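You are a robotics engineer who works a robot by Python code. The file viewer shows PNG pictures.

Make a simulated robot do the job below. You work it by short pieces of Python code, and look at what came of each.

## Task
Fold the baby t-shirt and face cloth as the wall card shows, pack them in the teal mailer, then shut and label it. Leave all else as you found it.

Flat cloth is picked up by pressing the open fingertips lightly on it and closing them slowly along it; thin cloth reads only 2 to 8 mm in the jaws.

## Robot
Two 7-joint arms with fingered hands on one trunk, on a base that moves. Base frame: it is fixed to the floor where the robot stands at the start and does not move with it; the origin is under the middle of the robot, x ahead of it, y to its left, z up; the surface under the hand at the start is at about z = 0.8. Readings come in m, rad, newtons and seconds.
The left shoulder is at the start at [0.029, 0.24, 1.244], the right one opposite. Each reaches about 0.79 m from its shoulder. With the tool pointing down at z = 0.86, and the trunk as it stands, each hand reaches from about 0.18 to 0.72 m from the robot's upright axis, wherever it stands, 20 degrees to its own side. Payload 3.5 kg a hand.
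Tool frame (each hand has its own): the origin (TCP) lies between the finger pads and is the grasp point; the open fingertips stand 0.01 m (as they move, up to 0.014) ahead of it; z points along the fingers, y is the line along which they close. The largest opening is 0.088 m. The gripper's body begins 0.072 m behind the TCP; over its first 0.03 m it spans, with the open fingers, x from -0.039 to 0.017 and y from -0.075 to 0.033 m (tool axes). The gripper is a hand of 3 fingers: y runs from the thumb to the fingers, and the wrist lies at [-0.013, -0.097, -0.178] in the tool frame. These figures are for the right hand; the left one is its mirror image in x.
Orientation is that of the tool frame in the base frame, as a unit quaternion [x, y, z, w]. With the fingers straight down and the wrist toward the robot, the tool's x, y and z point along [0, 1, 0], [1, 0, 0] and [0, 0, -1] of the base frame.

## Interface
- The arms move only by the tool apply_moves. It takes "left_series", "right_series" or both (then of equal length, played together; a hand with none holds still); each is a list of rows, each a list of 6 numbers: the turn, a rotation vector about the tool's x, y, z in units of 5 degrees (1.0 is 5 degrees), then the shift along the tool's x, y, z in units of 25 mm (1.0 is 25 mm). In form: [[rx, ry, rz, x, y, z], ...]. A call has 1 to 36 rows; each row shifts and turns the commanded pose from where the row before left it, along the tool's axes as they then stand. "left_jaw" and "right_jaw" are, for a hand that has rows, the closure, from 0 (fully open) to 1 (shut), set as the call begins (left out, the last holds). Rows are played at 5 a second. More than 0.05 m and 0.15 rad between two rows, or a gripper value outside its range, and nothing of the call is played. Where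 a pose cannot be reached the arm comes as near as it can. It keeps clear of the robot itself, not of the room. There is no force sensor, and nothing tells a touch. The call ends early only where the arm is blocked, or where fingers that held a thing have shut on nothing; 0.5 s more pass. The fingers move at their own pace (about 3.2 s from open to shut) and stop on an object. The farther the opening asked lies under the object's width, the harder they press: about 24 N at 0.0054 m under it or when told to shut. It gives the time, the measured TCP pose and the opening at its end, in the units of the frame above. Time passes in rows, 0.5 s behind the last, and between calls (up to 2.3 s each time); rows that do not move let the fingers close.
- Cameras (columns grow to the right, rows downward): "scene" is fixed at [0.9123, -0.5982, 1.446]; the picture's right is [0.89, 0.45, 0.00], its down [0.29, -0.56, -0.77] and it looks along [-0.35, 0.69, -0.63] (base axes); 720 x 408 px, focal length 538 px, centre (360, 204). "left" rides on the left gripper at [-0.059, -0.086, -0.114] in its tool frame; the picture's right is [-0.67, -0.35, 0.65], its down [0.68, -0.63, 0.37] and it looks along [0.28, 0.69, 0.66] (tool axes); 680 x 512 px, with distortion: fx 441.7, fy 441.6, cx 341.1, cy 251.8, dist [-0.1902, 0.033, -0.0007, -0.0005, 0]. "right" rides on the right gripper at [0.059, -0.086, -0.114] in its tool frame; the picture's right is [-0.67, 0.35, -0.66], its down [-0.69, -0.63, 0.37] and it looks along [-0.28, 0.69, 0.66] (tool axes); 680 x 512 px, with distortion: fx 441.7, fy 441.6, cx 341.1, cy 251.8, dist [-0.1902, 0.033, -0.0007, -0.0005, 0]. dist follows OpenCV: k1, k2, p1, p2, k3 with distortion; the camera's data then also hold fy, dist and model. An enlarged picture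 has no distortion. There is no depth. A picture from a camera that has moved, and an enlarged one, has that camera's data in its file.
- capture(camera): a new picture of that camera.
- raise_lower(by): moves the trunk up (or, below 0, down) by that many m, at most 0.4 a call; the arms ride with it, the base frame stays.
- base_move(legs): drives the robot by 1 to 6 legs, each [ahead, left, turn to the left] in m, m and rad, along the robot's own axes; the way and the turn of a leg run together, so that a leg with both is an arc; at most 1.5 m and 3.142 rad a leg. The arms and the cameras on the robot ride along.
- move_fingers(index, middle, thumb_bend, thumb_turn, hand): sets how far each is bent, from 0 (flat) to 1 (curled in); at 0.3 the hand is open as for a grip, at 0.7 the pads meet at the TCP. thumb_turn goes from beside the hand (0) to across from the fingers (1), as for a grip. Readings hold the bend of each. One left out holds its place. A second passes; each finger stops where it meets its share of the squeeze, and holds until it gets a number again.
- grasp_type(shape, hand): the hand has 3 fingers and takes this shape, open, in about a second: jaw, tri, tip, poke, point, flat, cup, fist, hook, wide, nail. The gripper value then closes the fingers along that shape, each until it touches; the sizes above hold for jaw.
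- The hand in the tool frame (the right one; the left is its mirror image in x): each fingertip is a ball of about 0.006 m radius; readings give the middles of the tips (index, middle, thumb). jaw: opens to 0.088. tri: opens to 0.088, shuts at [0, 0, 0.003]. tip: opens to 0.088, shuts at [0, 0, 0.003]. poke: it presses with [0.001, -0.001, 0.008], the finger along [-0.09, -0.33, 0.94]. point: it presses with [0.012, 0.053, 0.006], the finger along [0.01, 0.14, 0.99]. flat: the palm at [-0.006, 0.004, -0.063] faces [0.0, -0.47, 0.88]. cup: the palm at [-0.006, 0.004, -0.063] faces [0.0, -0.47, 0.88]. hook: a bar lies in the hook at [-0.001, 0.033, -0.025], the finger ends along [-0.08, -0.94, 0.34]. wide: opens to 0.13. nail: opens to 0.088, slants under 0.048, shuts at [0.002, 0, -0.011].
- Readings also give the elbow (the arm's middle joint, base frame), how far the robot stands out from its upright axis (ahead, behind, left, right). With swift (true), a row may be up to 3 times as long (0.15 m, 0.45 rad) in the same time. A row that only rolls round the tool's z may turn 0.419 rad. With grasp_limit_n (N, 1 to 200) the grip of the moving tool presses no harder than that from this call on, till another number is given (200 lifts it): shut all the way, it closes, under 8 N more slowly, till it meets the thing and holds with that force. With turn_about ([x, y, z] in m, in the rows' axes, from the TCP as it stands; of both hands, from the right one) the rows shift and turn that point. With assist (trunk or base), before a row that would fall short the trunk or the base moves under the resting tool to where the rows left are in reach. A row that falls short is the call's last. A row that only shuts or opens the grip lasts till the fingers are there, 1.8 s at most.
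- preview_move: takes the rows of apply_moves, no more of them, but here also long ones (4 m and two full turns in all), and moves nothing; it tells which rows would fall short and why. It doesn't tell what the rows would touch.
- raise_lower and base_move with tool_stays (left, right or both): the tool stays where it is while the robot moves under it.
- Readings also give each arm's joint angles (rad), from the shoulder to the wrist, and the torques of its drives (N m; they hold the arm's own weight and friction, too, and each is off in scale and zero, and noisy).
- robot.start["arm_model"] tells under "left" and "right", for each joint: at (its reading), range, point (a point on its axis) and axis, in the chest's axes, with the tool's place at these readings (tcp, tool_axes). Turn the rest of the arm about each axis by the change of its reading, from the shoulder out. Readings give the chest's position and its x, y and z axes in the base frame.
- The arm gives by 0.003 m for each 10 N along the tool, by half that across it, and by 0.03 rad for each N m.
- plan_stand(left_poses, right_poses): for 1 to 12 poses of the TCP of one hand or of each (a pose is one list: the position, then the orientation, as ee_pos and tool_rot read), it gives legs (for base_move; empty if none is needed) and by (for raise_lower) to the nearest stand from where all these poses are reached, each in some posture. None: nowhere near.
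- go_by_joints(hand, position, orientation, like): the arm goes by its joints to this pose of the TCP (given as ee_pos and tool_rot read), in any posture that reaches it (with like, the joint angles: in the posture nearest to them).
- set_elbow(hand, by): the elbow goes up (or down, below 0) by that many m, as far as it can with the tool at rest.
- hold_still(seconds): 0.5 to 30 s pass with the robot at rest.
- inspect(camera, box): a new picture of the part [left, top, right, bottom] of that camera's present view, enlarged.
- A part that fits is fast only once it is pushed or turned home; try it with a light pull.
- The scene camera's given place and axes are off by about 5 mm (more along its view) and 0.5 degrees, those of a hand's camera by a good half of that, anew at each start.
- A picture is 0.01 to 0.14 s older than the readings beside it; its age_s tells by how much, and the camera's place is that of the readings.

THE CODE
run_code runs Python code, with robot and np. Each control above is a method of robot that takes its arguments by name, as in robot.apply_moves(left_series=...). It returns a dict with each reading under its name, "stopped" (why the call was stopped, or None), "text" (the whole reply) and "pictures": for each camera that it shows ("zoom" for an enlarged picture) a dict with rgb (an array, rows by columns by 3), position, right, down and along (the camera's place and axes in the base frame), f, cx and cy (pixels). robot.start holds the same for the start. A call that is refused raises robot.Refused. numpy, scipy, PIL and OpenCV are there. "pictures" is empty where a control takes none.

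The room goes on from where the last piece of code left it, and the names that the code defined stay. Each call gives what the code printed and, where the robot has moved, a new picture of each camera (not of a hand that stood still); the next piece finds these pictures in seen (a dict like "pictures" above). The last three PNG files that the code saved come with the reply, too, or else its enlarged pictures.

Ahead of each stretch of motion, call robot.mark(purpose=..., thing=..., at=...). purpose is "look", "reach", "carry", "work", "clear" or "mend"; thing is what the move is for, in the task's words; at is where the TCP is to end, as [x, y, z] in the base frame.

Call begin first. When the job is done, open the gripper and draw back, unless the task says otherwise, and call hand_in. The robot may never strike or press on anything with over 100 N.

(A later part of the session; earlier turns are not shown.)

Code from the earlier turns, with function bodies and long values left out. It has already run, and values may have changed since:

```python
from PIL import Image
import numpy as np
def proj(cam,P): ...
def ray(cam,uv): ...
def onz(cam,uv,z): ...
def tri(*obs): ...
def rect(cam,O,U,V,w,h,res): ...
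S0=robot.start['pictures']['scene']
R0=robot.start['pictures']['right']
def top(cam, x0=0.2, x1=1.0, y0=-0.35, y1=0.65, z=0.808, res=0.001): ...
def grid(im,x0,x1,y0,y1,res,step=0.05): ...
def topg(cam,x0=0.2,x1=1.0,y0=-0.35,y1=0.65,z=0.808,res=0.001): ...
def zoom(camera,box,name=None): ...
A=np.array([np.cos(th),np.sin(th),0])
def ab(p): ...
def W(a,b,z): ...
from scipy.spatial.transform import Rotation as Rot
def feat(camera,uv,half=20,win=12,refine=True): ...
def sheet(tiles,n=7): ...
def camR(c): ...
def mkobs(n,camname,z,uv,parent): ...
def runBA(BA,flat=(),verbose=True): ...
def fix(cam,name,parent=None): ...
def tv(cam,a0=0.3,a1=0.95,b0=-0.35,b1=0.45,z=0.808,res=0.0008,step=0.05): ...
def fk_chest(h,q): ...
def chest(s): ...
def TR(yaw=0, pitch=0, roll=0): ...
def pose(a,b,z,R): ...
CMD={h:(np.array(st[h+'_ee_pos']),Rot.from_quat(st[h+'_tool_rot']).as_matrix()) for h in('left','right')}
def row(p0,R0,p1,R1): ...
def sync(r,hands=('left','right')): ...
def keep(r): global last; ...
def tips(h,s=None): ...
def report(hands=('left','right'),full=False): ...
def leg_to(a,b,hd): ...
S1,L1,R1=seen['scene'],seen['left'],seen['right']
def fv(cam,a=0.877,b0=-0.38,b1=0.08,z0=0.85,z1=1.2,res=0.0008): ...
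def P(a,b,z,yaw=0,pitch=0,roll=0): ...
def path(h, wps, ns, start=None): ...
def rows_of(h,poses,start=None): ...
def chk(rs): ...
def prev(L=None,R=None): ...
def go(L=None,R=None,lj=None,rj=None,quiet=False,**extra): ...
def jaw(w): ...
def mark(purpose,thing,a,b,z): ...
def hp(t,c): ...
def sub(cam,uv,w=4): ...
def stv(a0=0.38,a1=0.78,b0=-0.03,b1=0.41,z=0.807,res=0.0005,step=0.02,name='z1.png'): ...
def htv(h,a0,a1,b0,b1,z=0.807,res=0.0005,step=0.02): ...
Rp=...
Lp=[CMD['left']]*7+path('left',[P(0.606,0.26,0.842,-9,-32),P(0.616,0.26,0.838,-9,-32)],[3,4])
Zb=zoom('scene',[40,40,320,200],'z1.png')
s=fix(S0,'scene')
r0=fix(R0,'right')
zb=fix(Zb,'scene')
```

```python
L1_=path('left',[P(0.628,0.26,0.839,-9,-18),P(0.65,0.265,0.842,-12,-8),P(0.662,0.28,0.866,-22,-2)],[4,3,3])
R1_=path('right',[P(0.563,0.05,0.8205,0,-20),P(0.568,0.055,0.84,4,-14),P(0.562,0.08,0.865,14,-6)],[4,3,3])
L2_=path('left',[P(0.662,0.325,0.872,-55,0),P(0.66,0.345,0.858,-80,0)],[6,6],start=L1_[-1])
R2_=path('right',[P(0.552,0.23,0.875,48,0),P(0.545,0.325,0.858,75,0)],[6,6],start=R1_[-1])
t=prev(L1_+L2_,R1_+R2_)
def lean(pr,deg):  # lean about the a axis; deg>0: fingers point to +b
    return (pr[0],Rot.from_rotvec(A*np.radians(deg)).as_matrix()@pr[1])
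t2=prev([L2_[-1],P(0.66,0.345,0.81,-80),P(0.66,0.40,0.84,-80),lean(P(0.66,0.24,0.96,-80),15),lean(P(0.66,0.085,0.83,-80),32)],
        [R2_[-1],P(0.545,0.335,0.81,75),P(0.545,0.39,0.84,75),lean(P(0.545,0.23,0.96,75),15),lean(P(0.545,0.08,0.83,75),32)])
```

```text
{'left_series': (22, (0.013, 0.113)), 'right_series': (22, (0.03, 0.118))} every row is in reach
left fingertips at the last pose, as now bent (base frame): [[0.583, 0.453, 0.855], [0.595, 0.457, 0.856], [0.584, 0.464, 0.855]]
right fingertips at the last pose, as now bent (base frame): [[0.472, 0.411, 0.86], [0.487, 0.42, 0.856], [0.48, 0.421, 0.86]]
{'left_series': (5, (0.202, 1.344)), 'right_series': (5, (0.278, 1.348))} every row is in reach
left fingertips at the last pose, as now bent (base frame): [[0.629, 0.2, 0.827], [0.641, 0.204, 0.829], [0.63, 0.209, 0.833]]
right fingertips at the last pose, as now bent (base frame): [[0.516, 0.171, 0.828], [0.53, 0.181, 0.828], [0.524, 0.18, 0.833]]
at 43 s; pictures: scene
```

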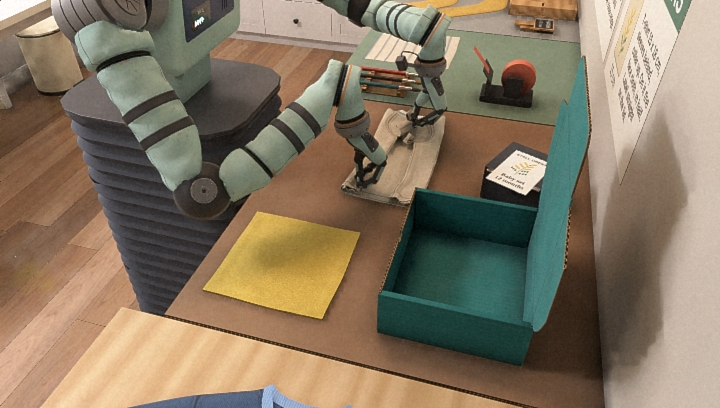

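```python
mark('clear','baby t-shirt',0.662,0.28,0.866)
r=go(L1_,R1_,lj=jaw(0.032),quiet=True)
mark('reach','baby t-shirt',0.545,0.325,0.858)
r=go(L2_,R2_,rj=jaw(0.032));report(full=True)
stv()
Image.fromarray(htv('right',0.48,0.72,0.2,0.42,0.809,0.0003)).save('z2.png')
Image.fromarray(htv('left',0.48,0.72,0.2,0.42,0.809,0.0003)).save('z3.png')
```

```text
["left joints allow a turn about the tool's z of: [4.712, -1.745]", "right joints allow a turn about the tool's z of: [0.698, -2.967]"]
["left joints allow a turn about the tool's z of: [3.491, -1.745]", "right joints allow a turn about the tool's z of: [1.047, -1.222]"]
t 48.9 stopped None
left tcp [0.6592 0.3453 0.8597] err [-0.0008  0.0003  0.0017] rot err [-0.1 -0.1  0.3] w 0.0322 bend [0.55, 0.55, 0.57, 1.0] elbow [0.3899 0.5568 1.019 ]
   tips [[0.6573, 0.3227, 0.8569], [0.6721, 0.3251, 0.8575], [0.6553, 0.3686, 0.857]] tool [[-0.0056, 0.0219, 0.0028], [0.0093, 0.0221, 0.0022], [0.0001, -0.0236, 0.0027]]
right tcp [0.5445 0.3242 0.8602] err [-0.0005 -0.0008  0.0022] rot err [-0.1 -0.2 -0. ] w 0.0324 bend [0.55, 0.55, 0.55, 1.0] elbow [ 0.4393 -0.044   0.996 ]
   tips [[0.5449, 0.3476, 0.8571], [0.5596, 0.3429, 0.8561], [0.5387, 0.3017, 0.8578]] tool [[0.0056, 0.0227, 0.0031], [-0.0098, 0.0219, 0.0042], [-0.0002, -0.0233, 0.0024]]
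t 48.9 stopped None
left tcp [0.6592 0.3453 0.8597] err [-0.0008  0.0003  0.0017] rot err [-0.1 -0.1  0.3] w 0.0322 bend [0.55, 0.55, 0.57, 1.0] elbow [0.3899 0.5568 1.019 ]
   tips [[0.6573, 0.3227, 0.8569], [0.6721, 0.3251, 0.8575], [0.6553, 0.3686, 0.857]] tool [[-0.0056, 0.0219, 0.0028], [0.0093, 0.0221, 0.0022], [0.0001, -0.0236, 0.0027]]
   q [0.806, 0.812, -0.539, 1.443, 1.977, -1.548, -0.485] tau [12.13, 5.84, 5.17, 2.15, 0.27, 0.25, 0.1]
right tcp [0.5445 0.3242 0.8602] err [-0.0005 -0.0008  0.0022] rot err [-0.1 -0.2 -0. ] w 0.0324 bend [0.55, 0.55, 0.55, 1.0] elbow [ 0.4393 -0.044   0.996 ]
   tips [[0.5449, 0.3476, 0.8571], [0.5596, 0.3429, 0.8561], [0.5387, 0.3017, 0.8578]] tool [[0.0056, 0.0227, 0.0031], [-0.0098, 0.0219, 0.0042], [-0.0002, -0.0233, 0.0024]]
   q [1.084, 0.065, -0.981, 1.438, 1.218, -1.349, 0.403] tau [11.36, -0.96, 4.66, 2.97, 0.12, 0.32, 0.07]
base [0.1342 0.1426 0.    ] 10.485127650894064 chest [0.1426 0.1416 1.1645] [[0.9762, 0.1775, -0.1247], [-0.1791, 0.9838, -0.0014], [0.1225, 0.0237, 0.9922]] [0.58, 0.26, 0.5, 0.3] [-0.241, 0.214]
at 49 s; pictures: scene, right, left, z1.png, z2.png, z3.png
```

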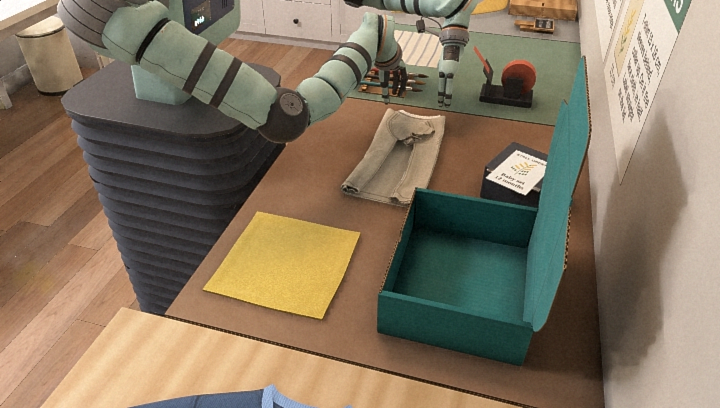

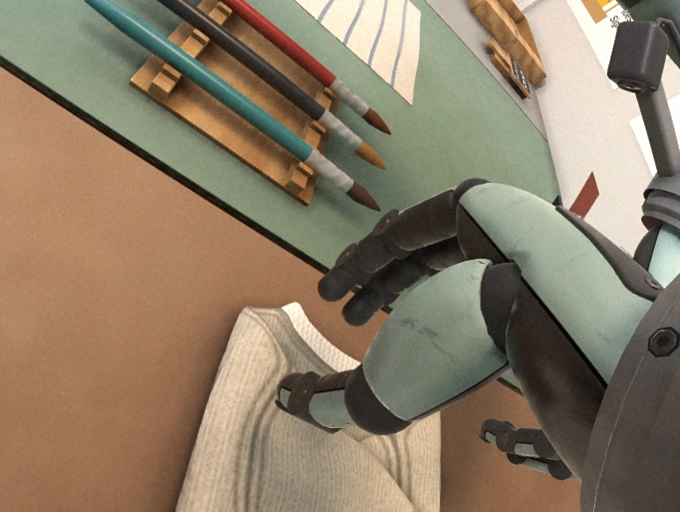

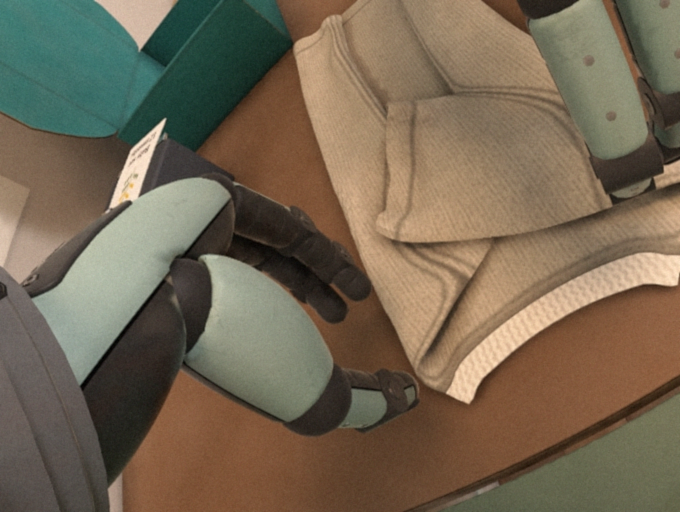

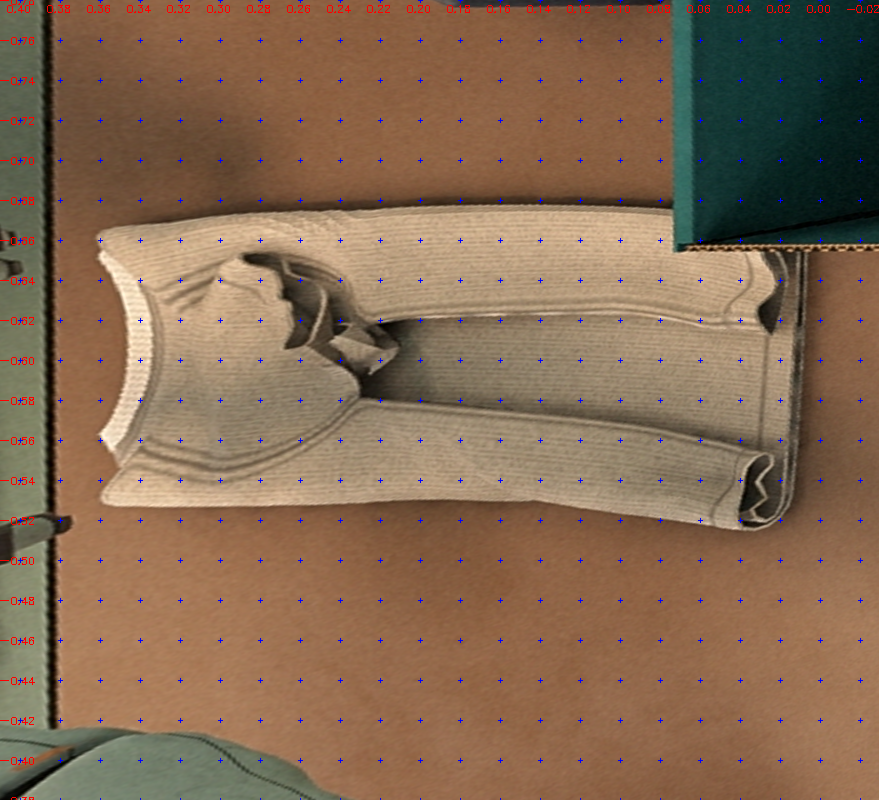

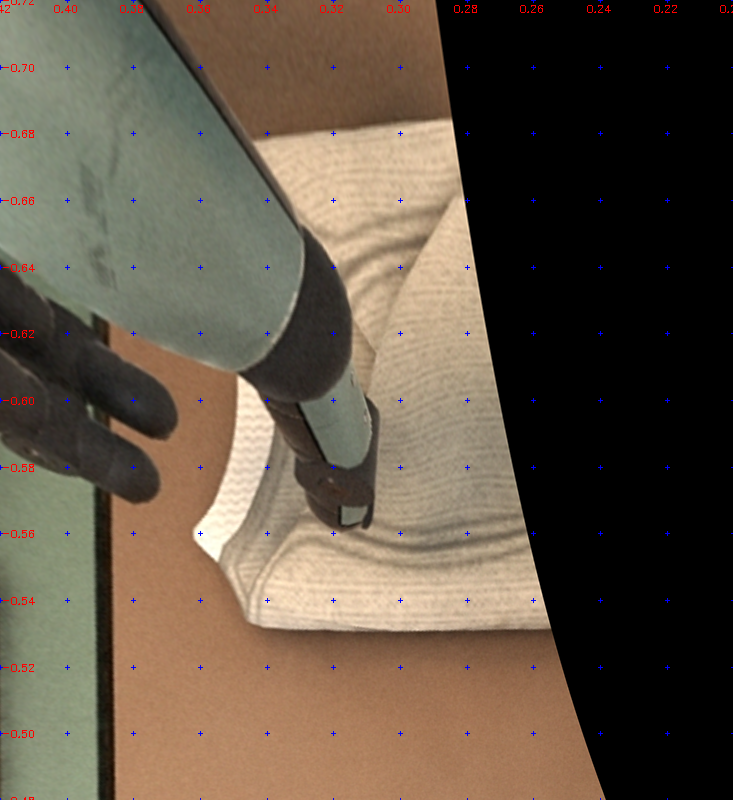

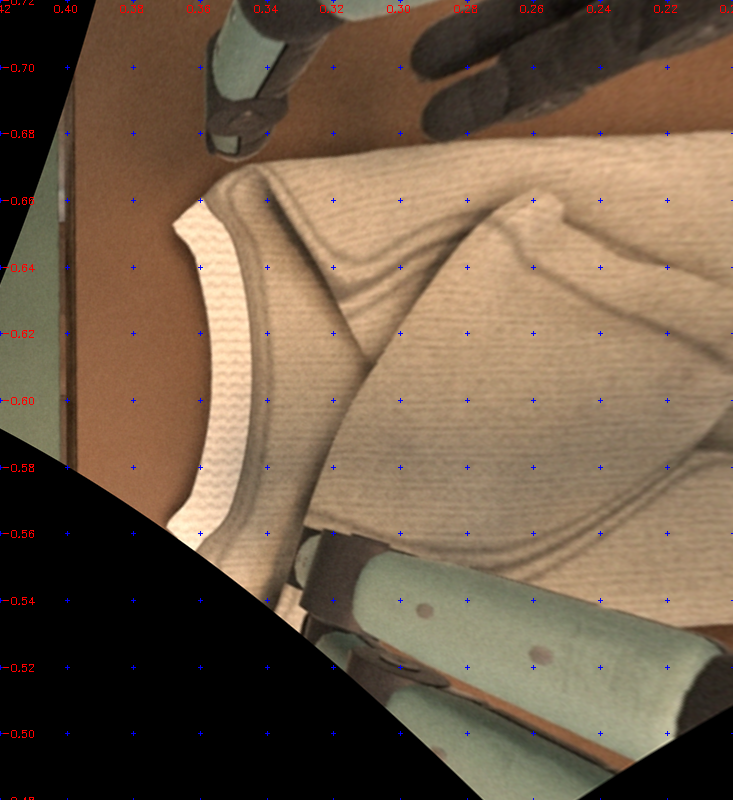

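```python
mark('reach','baby t-shirt',0.548,0.338,0.809)
Lp=path('left',[P(0.658,0.34,0.826,-86),P(0.658,0.34,0.809,-86)],[4,4])
Rp=path('right',[P(0.549,0.338,0.826,84),P(0.549,0.338,0.809,84)],[4,4])
r=go(Lp,Rp)
zoom('right',[200,210,420,430],'z1.png');zoom('left',[270,230,490,450],'z2.png');zoom('scene',[360,60,480,150],'z3.png')
```

```text
["left joints allow a turn about the tool's z of: [2.967, -1.222]", "right joints allow a turn about the tool's z of: [1.047, -0.698]"]
t 50.8 stopped None
left tcp [0.6567 0.3395 0.8125] err [-0.0013 -0.0005  0.0035] rot err [-0.5  0.1 -0.1] w 0.0322 bend [0.56, 0.56, 0.57, 1.0] elbow [0.3904 0.5374 0.999 ]
   tips [[0.6527, 0.3173, 0.8099], [0.6675, 0.3181, 0.8105], [0.6551, 0.3631, 0.8096]] tool [[-0.0056, 0.0219, 0.0028], [0.0093, 0.0221, 0.0022], [0.0001, -0.0236, 0.0027]]
right tcp [0.5474 0.3371 0.813 ] err [-0.0016 -0.0009  0.004 ] rot err [-0.1  0.1 -0.2] w 0.0324 bend [0.55, 0.55, 0.55, 1.0] elbow [ 0.4289 -0.0228  0.99  ]
   tips [[0.5442, 0.3603, 0.81], [0.5594, 0.3579, 0.8088], [0.5461, 0.3138, 0.811]] tool [[0.0056, 0.0227, 0.0031], [-0.0098, 0.0219, 0.0042], [-0.001, -0.0233, 0.0019]]
at 51 s; pictures: scene, right, left, z1.png, z2.png, z3.png
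```

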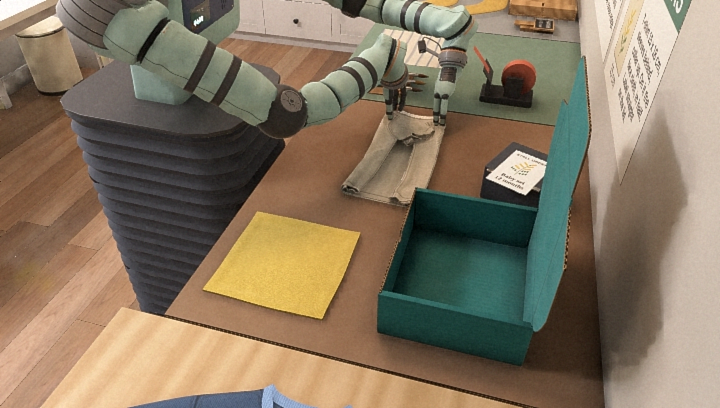

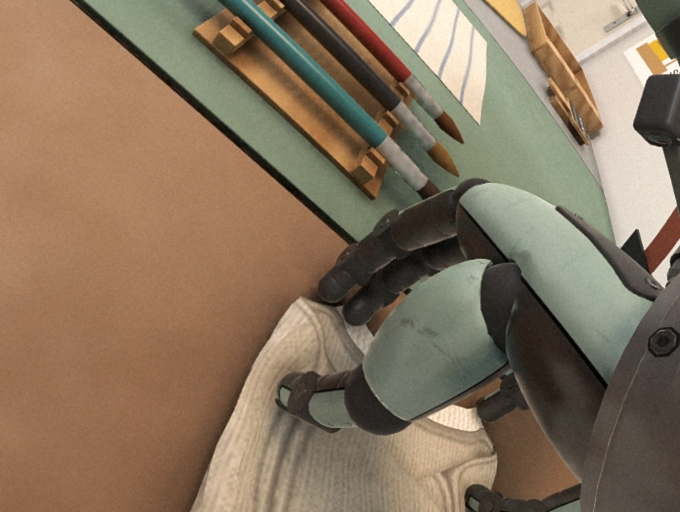

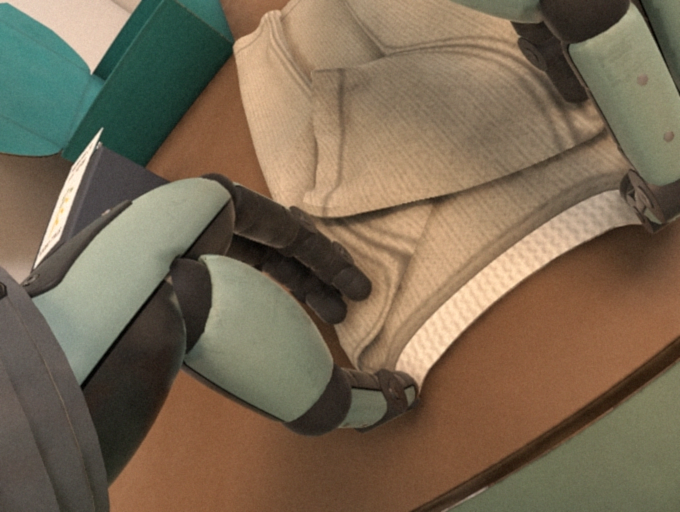

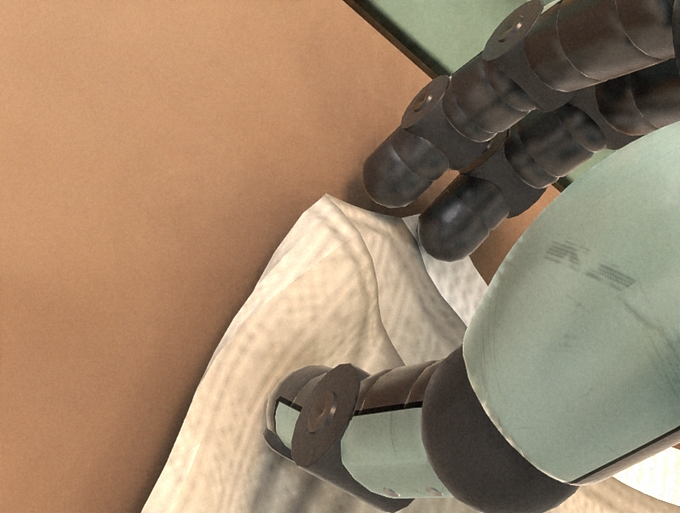

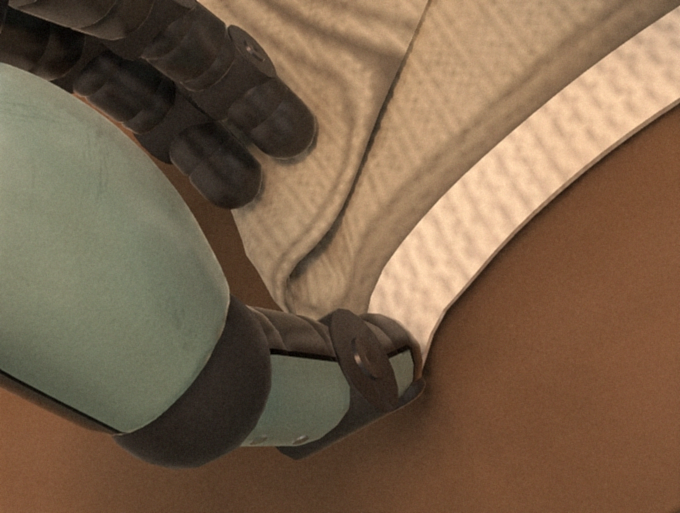

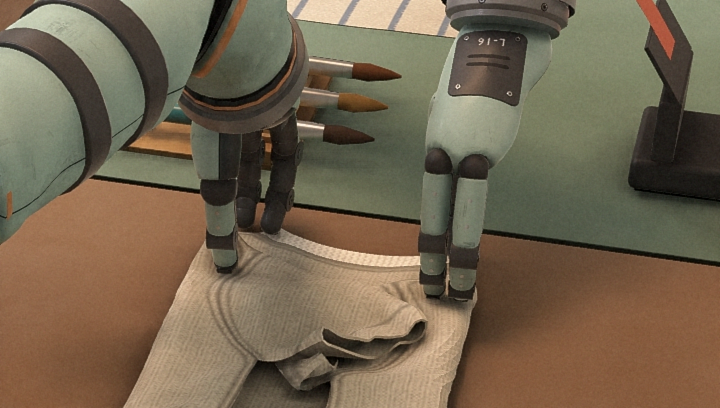

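```python
mark('reach','baby t-shirt',0.548,0.329,0.8095)
Lp=path('left',[P(0.659,0.33,0.8092,-86)],[6]);Lp+=[Lp[-1]]*2
Rp=path('right',[P(0.548,0.329,0.8095,84)],[6]);Rp+=[Rp[-1]]*2
r=go(Lp,Rp,lj=1,rj=1,grasp_limit_n=13)
zoom('right',[200,210,420,430],'z1.png');zoom('left',[270,230,490,450],'z2.png');zoom('scene',[360,70,480,160],'z3.png')
```

```text
["left joints allow a turn about the tool's z of: [2.967, -1.222]", "right joints allow a turn about the tool's z of: [1.047, -0.873]"]
t 52.9 stopped None
left tcp [0.6579 0.3297 0.8123] err [-0.0011 -0.0003  0.0031] rot err [-0.2  0.1 -0.1] w 0.0 bend [0.7, 0.72, 0.32, 1.0] elbow [0.3934 0.5317 0.998 ]
   tips [[0.6534, 0.328, 0.8094], [0.6669, 0.3296, 0.8101], [0.659, 0.3315, 0.8098]] tool [[-0.0047, 0.0014, 0.0029], [0.0089, 0.0008, 0.0022], [0.0012, -0.0017, 0.0025]]
right tcp [0.5461 0.3291 0.8139] err [-0.0019  0.0001  0.0044] rot err [-0.2  0.1 -0.3] w 0.0 bend [0.71, 0.71, 0.69, 1.0] elbow [ 0.4293 -0.032   0.987 ]
   tips [[0.5393, 0.3307, 0.8106], [0.555, 0.3299, 0.81], [0.5462, 0.3185, 0.8105]] tool [[0.0069, 0.0009, 0.0033], [-0.0088, 0.0016, 0.0039], [-0.0012, -0.0106, 0.0034]]
at 53 s; pictures: scene, right, left, z1.png, z2.png, z3.png
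```

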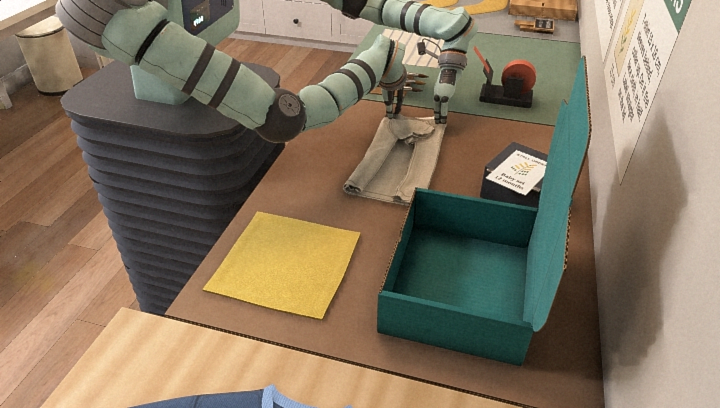

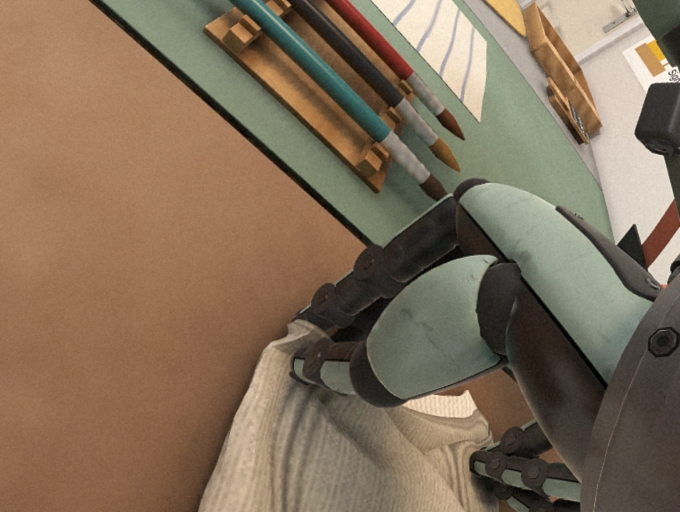

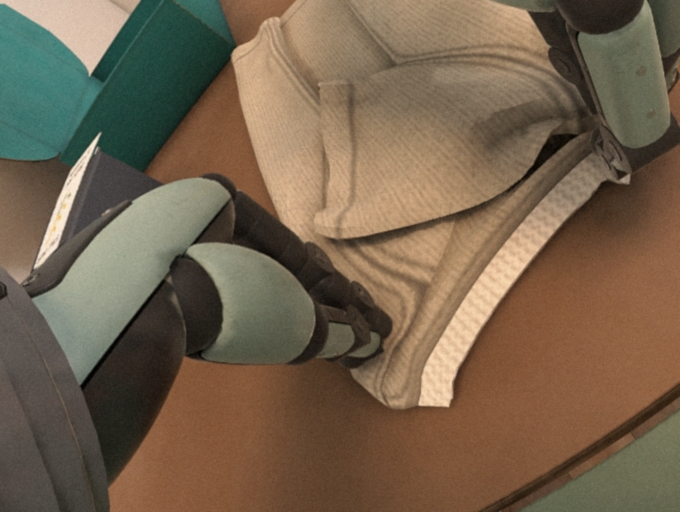

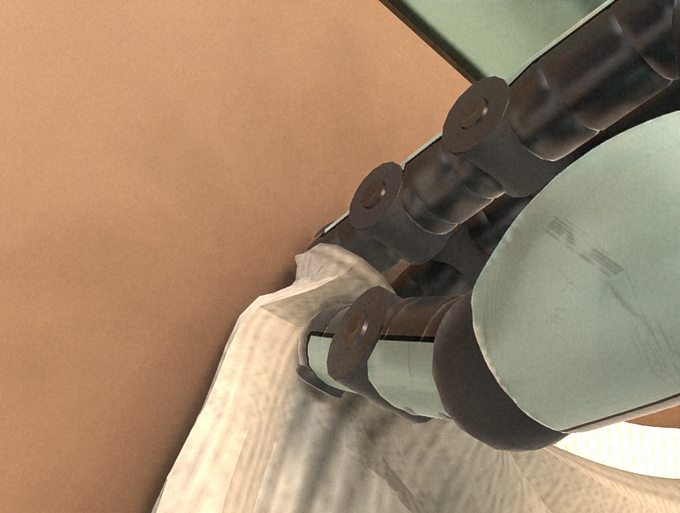

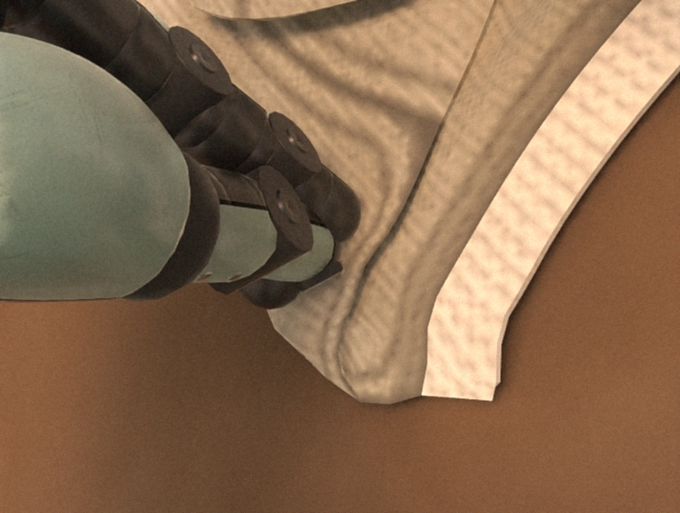

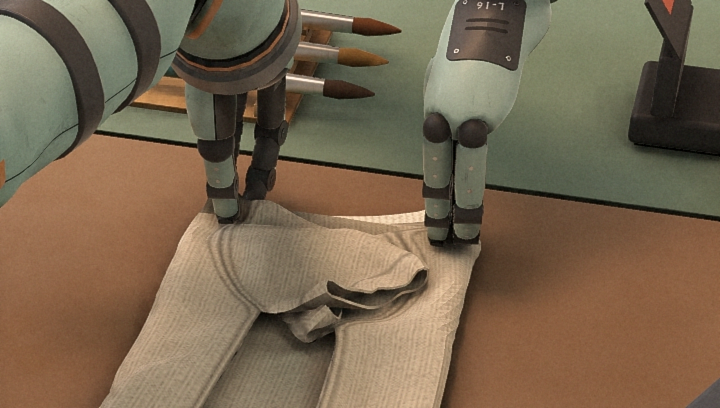

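```python
Image.fromarray(htv('left',0.56,0.72,0.26,0.40,0.807,0.0002)).save('z1.png')
mark('mend','baby t-shirt',0.657,0.326,0.809)
Lp=path('left',[P(0.658,0.33,0.829,-88,2),P(0.657,0.327,0.829,-90,3),P(0.657,0.327,0.8088,-90,3)],[2,5,4])
r=go(Lp,lj=jaw(0.034))
zoom('left',[270,230,490,450],'z2.png');zoom('scene',[360,70,480,160],'z3.png')
```

```text
["left joints allow a turn about the tool's z of: [2.967, -1.396]"]
t 55.6 stopped None
left tcp [0.656  0.3265 0.812 ] err [-0.001  -0.0005  0.0032] rot err [-0.2  0.   0.1] w 0.035 bend [0.55, 0.55, 0.54, 1.0] elbow [0.3957 0.5272 0.996 ]
   tips [[0.6508, 0.3033, 0.81], [0.666, 0.3029, 0.8103], [0.6559, 0.3506, 0.8084]] tool [[-0.0052, 0.0231, 0.0033], [0.01, 0.0235, 0.003], [-0.0002, -0.0242, 0.0022]]
at 56 s; pictures: scene, left, z1.png, z2.png, z3.png
```

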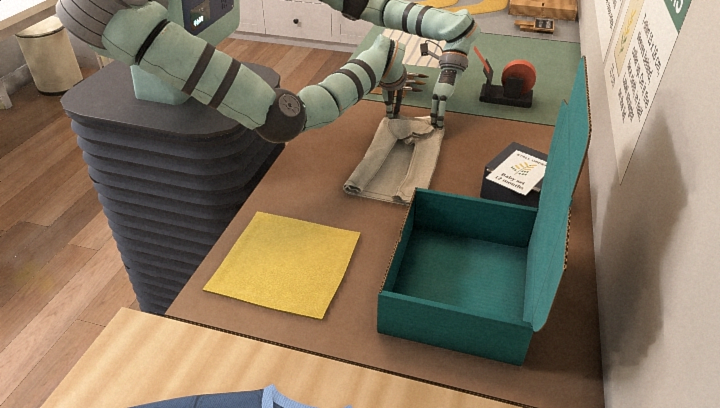

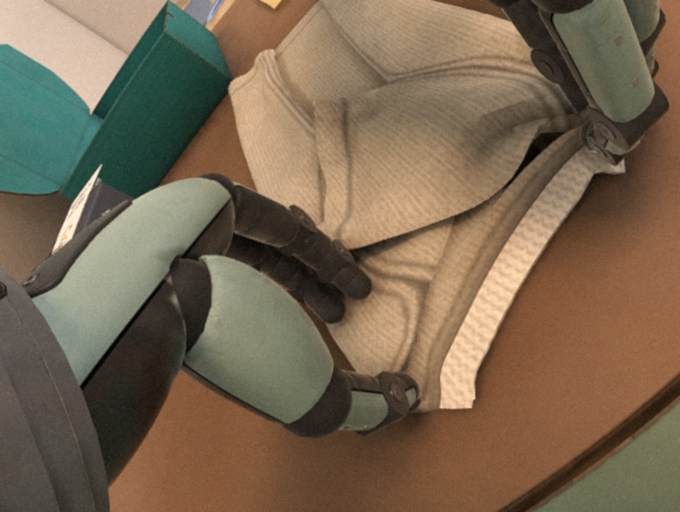

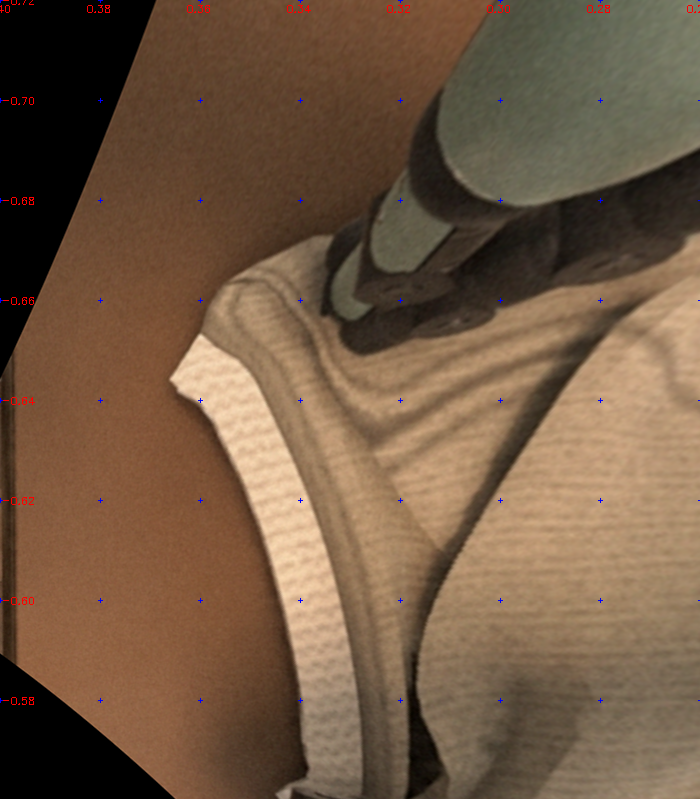

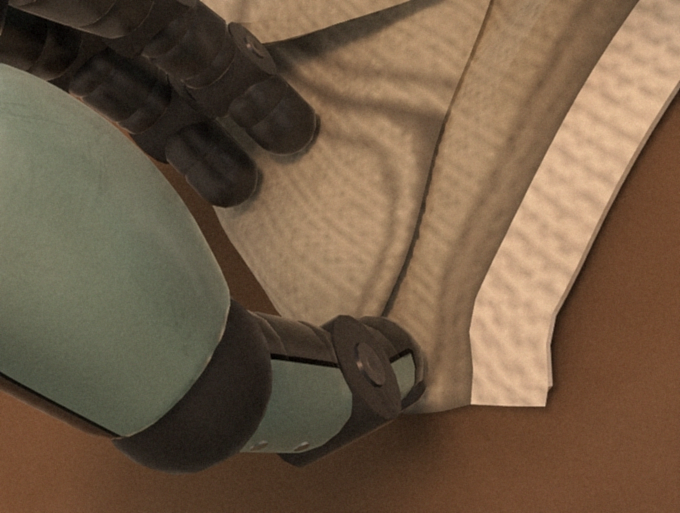

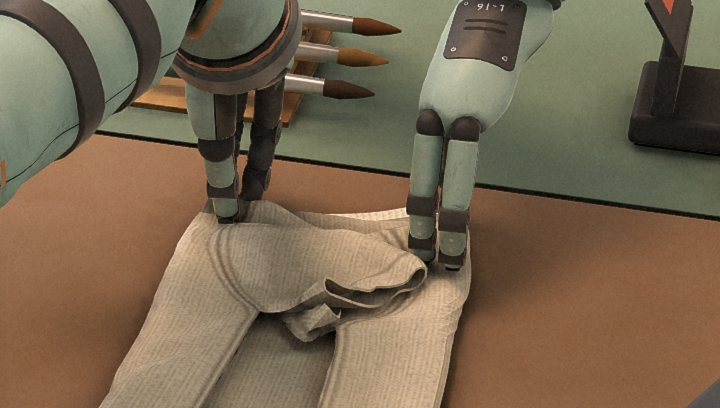

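```python
mark('mend','baby t-shirt',0.656,0.341,0.8083)
Lp=path('left',[P(0.656,0.341,0.8083,-90,3)],[6]);Lp+=[Lp[-1]]*2
r=go(Lp,lj=1)
zoom('left',[270,230,490,450],'z2.png');zoom('scene',[360,70,480,160],'z3.png')
```

```text
["left joints allow a turn about the tool's z of: [3.142, -1.396]"]
t 57.9 stopped None
left tcp [0.6554 0.3403 0.8128] err [-0.0006 -0.0007  0.0045] rot err [-0.3  0.2  0.1] w 0.0 bend [0.65, 0.64, 0.7, 1.0] elbow [0.3926 0.5329 0.998 ]
   tips [[0.6501, 0.33, 0.8078], [0.6639, 0.3285, 0.8105], [0.6563, 0.3469, 0.8084]] tool [[-0.0053, 0.01, 0.0056], [0.0085, 0.0116, 0.003], [0.0009, -0.0069, 0.004]]
at 58 s; pictures: scene, left, z2.png, z3.png
```

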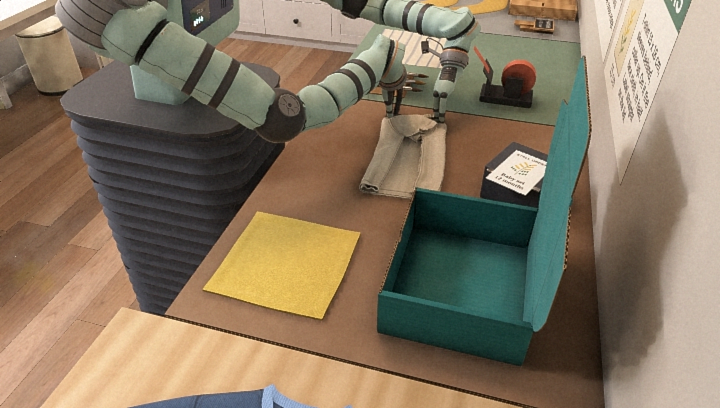

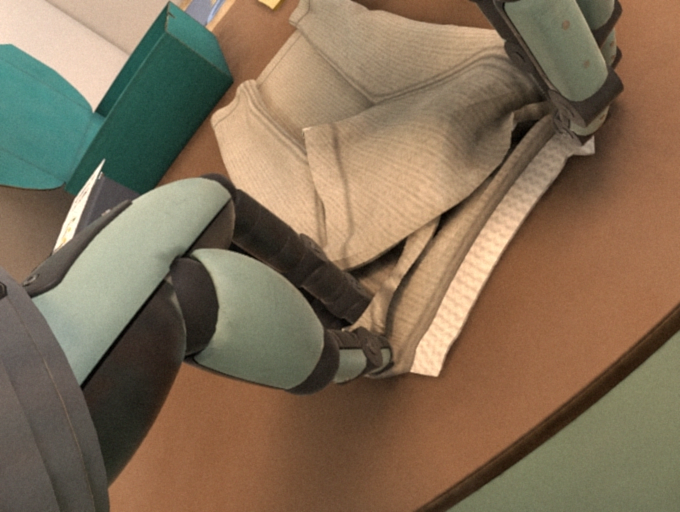

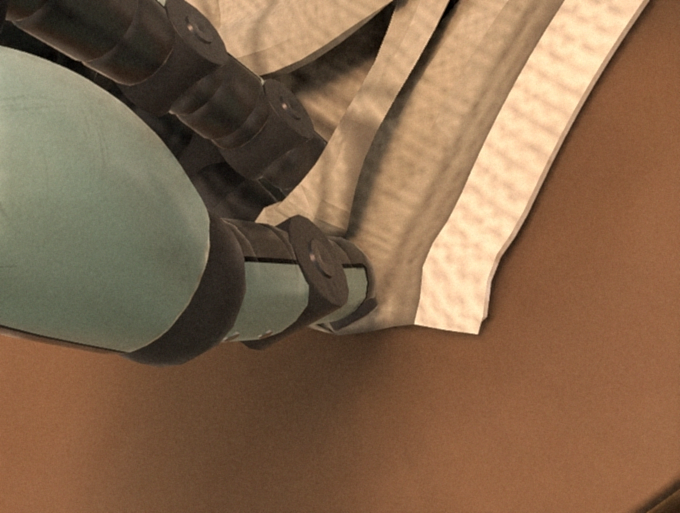

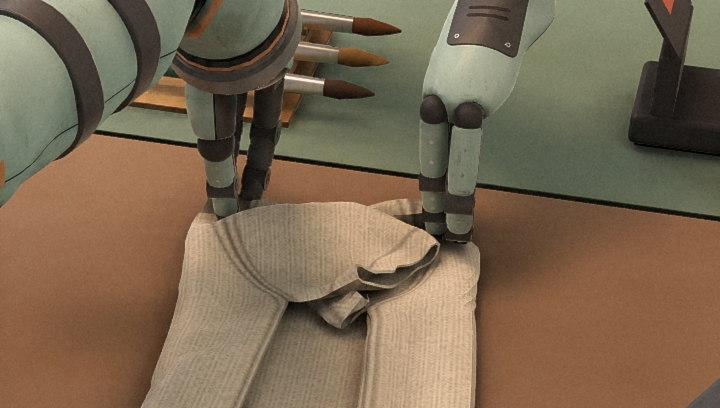

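```python
mark('work','baby t-shirt',0.548,0.383,0.84)
Lp=path('left',[P(0.657,0.347,0.826,-90,2),P(0.657,0.372,0.84,-90,0)],[3,5])
Rp=path('right',[P(0.547,0.343,0.826,85),P(0.546,0.383,0.84,86)],[3,5])
r=go(Lp,Rp)
stv(0.42,0.78,-0.03,0.45);zoom('scene',[330,60,510,210],'z3.png')
```

```text
["left joints allow a turn about the tool's z of: [2.793, -1.222]", "right joints allow a turn about the tool's z of: [1.222, -0.349]"]
t 60.4 stopped None
left tcp [0.6559 0.3716 0.8408] err [-0.0011 -0.0004  0.0008] rot err [-0.1  0.1  0.2] w 0.0002 bend [0.67, 0.68, 0.7, 1.0] elbow [0.3915 0.5544 1.018 ]
   tips [[0.6548, 0.3649, 0.8363], [0.6644, 0.3625, 0.8393], [0.6581, 0.3778, 0.8368]] tool [[-0.001, 0.0067, 0.0045], [0.0086, 0.0091, 0.0015], [0.0022, -0.0062, 0.004]]
right tcp [0.5451 0.3826 0.842 ] err [-0.0009 -0.0004  0.002 ] rot err [0.2 0.2 0.3] w 0.0 bend [0.71, 0.71, 0.69, 1.0] elbow [0.4462 0.0157 1.038 ]
   tips [[0.5383, 0.384, 0.8387], [0.5537, 0.383, 0.8366], [0.5435, 0.3713, 0.8394]] tool [[0.0069, 0.0009, 0.0033], [-0.0085, 0.0011, 0.0054], [0.0007, -0.0114, 0.0026]]
at 61 s; pictures: scene, right, left, z1.png, z3.png
```

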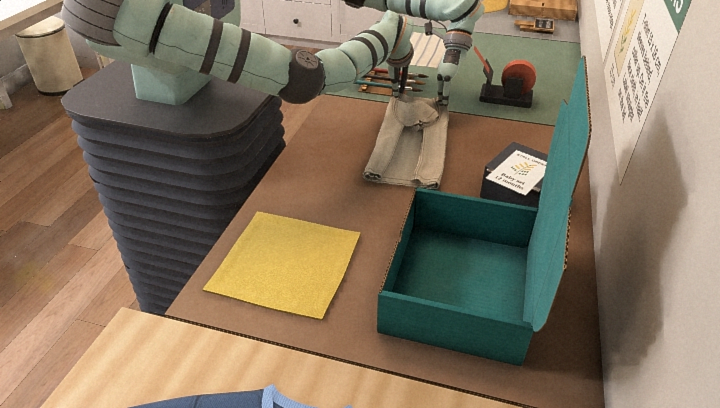

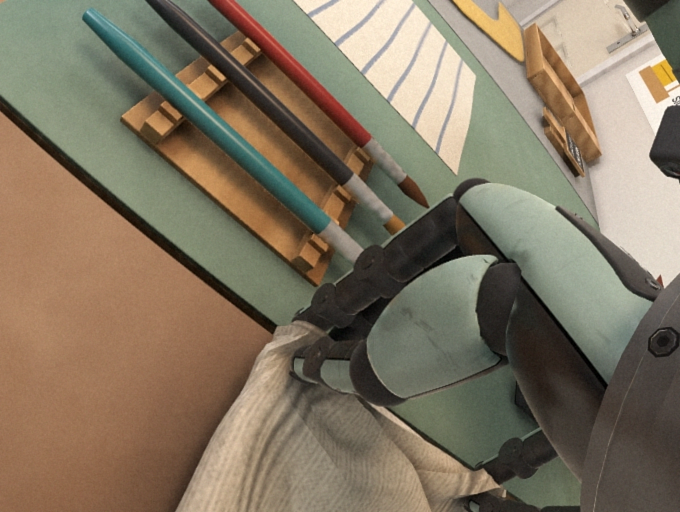

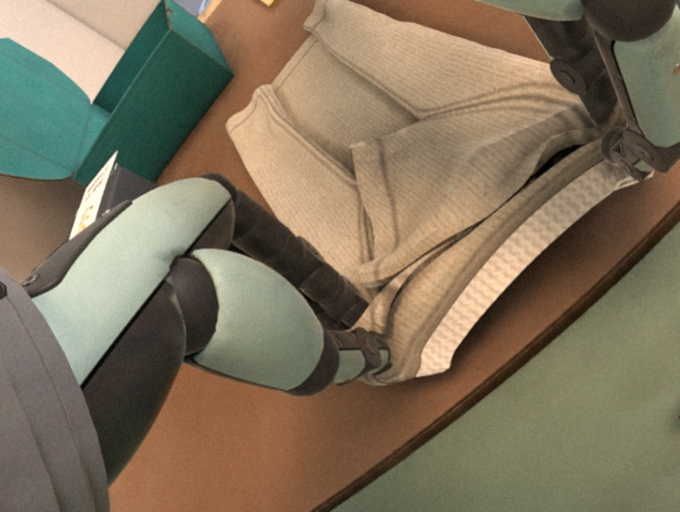

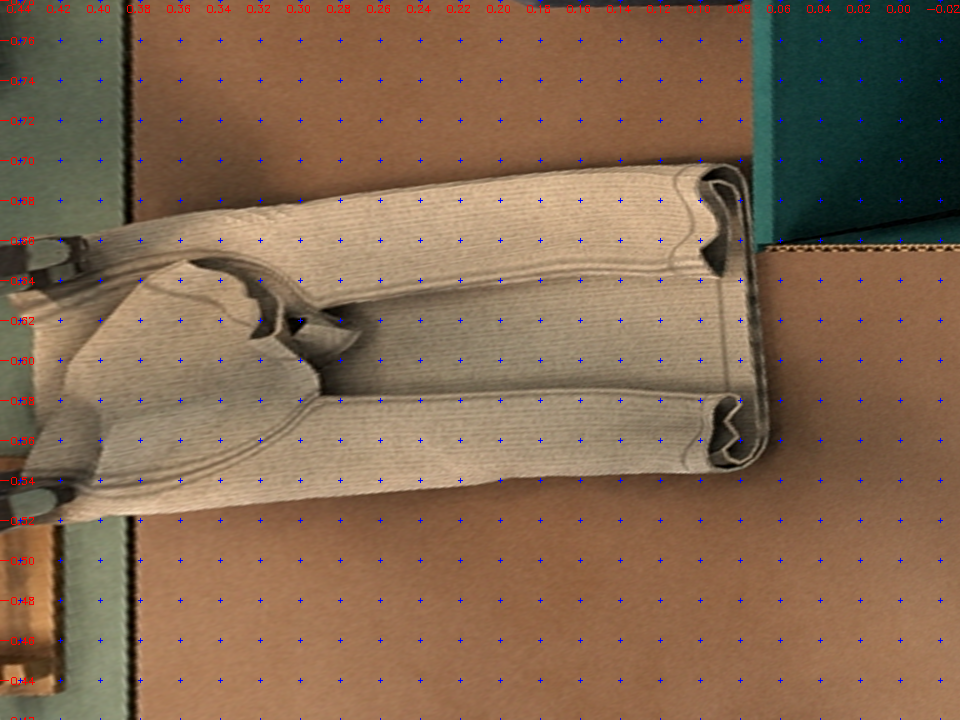

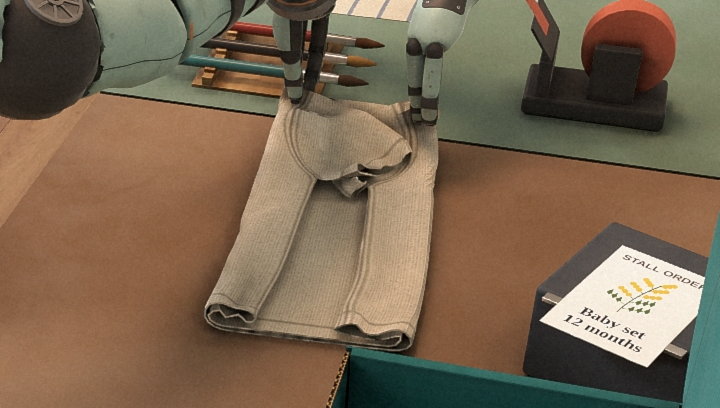

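```python
mark('work','baby t-shirt',0.561,0.136,0.838)
Lp=path('left',[lean(P(0.659,0.333,0.886,-88),3),lean(P(0.663,0.263,0.912,-87),13),lean(P(0.668,0.197,0.887,-86),25),lean(P(0.671,0.152,0.838,-86),32)],[4,4,4,5])
Rp=path('right',[lean(P(0.548,0.337,0.891,87),3),lean(P(0.552,0.258,0.921,89),13),lean(P(0.557,0.185,0.893,91),25),lean(P(0.561,0.136,0.838,92),32)],[4,4,4,5])
t=prev(Lp,Rp)
if 'every row' in t:
    r=go(Lp,Rp)
    stv(0.46,0.78,-0.01,0.35,z=0.815,res=0.0004);zoom('scene',[330,90,510,210],'z3.png')
```

```text
{'left_series': (17, (0.02, 0.059)), 'right_series': (17, (0.023, 0.059))} every row is in reach
left fingertips at the last pose, as now bent (base frame): [[0.632, 0.266, 0.833], [0.642, 0.265, 0.834], [0.632, 0.277, 0.841]]
right fingertips at the last pose, as now bent (base frame): [[0.519, 0.235, 0.837], [0.533, 0.239, 0.836], [0.528, 0.227, 0.831]]
["left joints allow a turn about the tool's z of: [0.349, -1.396]", "right joints allow a turn about the tool's z of: [2.094, -1.571]"]
t 65.1 stopped None
left tcp [0.6696 0.1507 0.8401] err [-0.0014 -0.0013  0.0021] rot err [-0.3 -0.  -0.2] w 0.0 bend [0.67, 0.68, 0.7, 1.0] elbow [0.481 0.355 1.064]
   tips [[0.6691, 0.1473, 0.8327], [0.6788, 0.1443, 0.8344], [0.6713, 0.1582, 0.84]] tool [[-0.001, 0.0067, 0.0045], [0.0086, 0.0091, 0.0015], [0.0022, -0.0062, 0.004]]
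right tcp [0.56   0.1357 0.8388] err [-0.001  -0.0003  0.0008] rot err [-0.4 -0.1  0.2] w 0.0 bend [0.7, 0.72, 0.7, 1.0] elbow [ 0.3565 -0.2291  0.946 ]
   tips [[0.5546, 0.1379, 0.8361], [0.5712, 0.1378, 0.8354], [0.5615, 0.1288, 0.8308]] tool [[0.0054, 0.0006, 0.0034], [-0.0112, -0.0004, 0.004], [-0.0012, -0.0102, 0.003]]
at 66 s; pictures: scene, right, left, z1.png, z3.png
```

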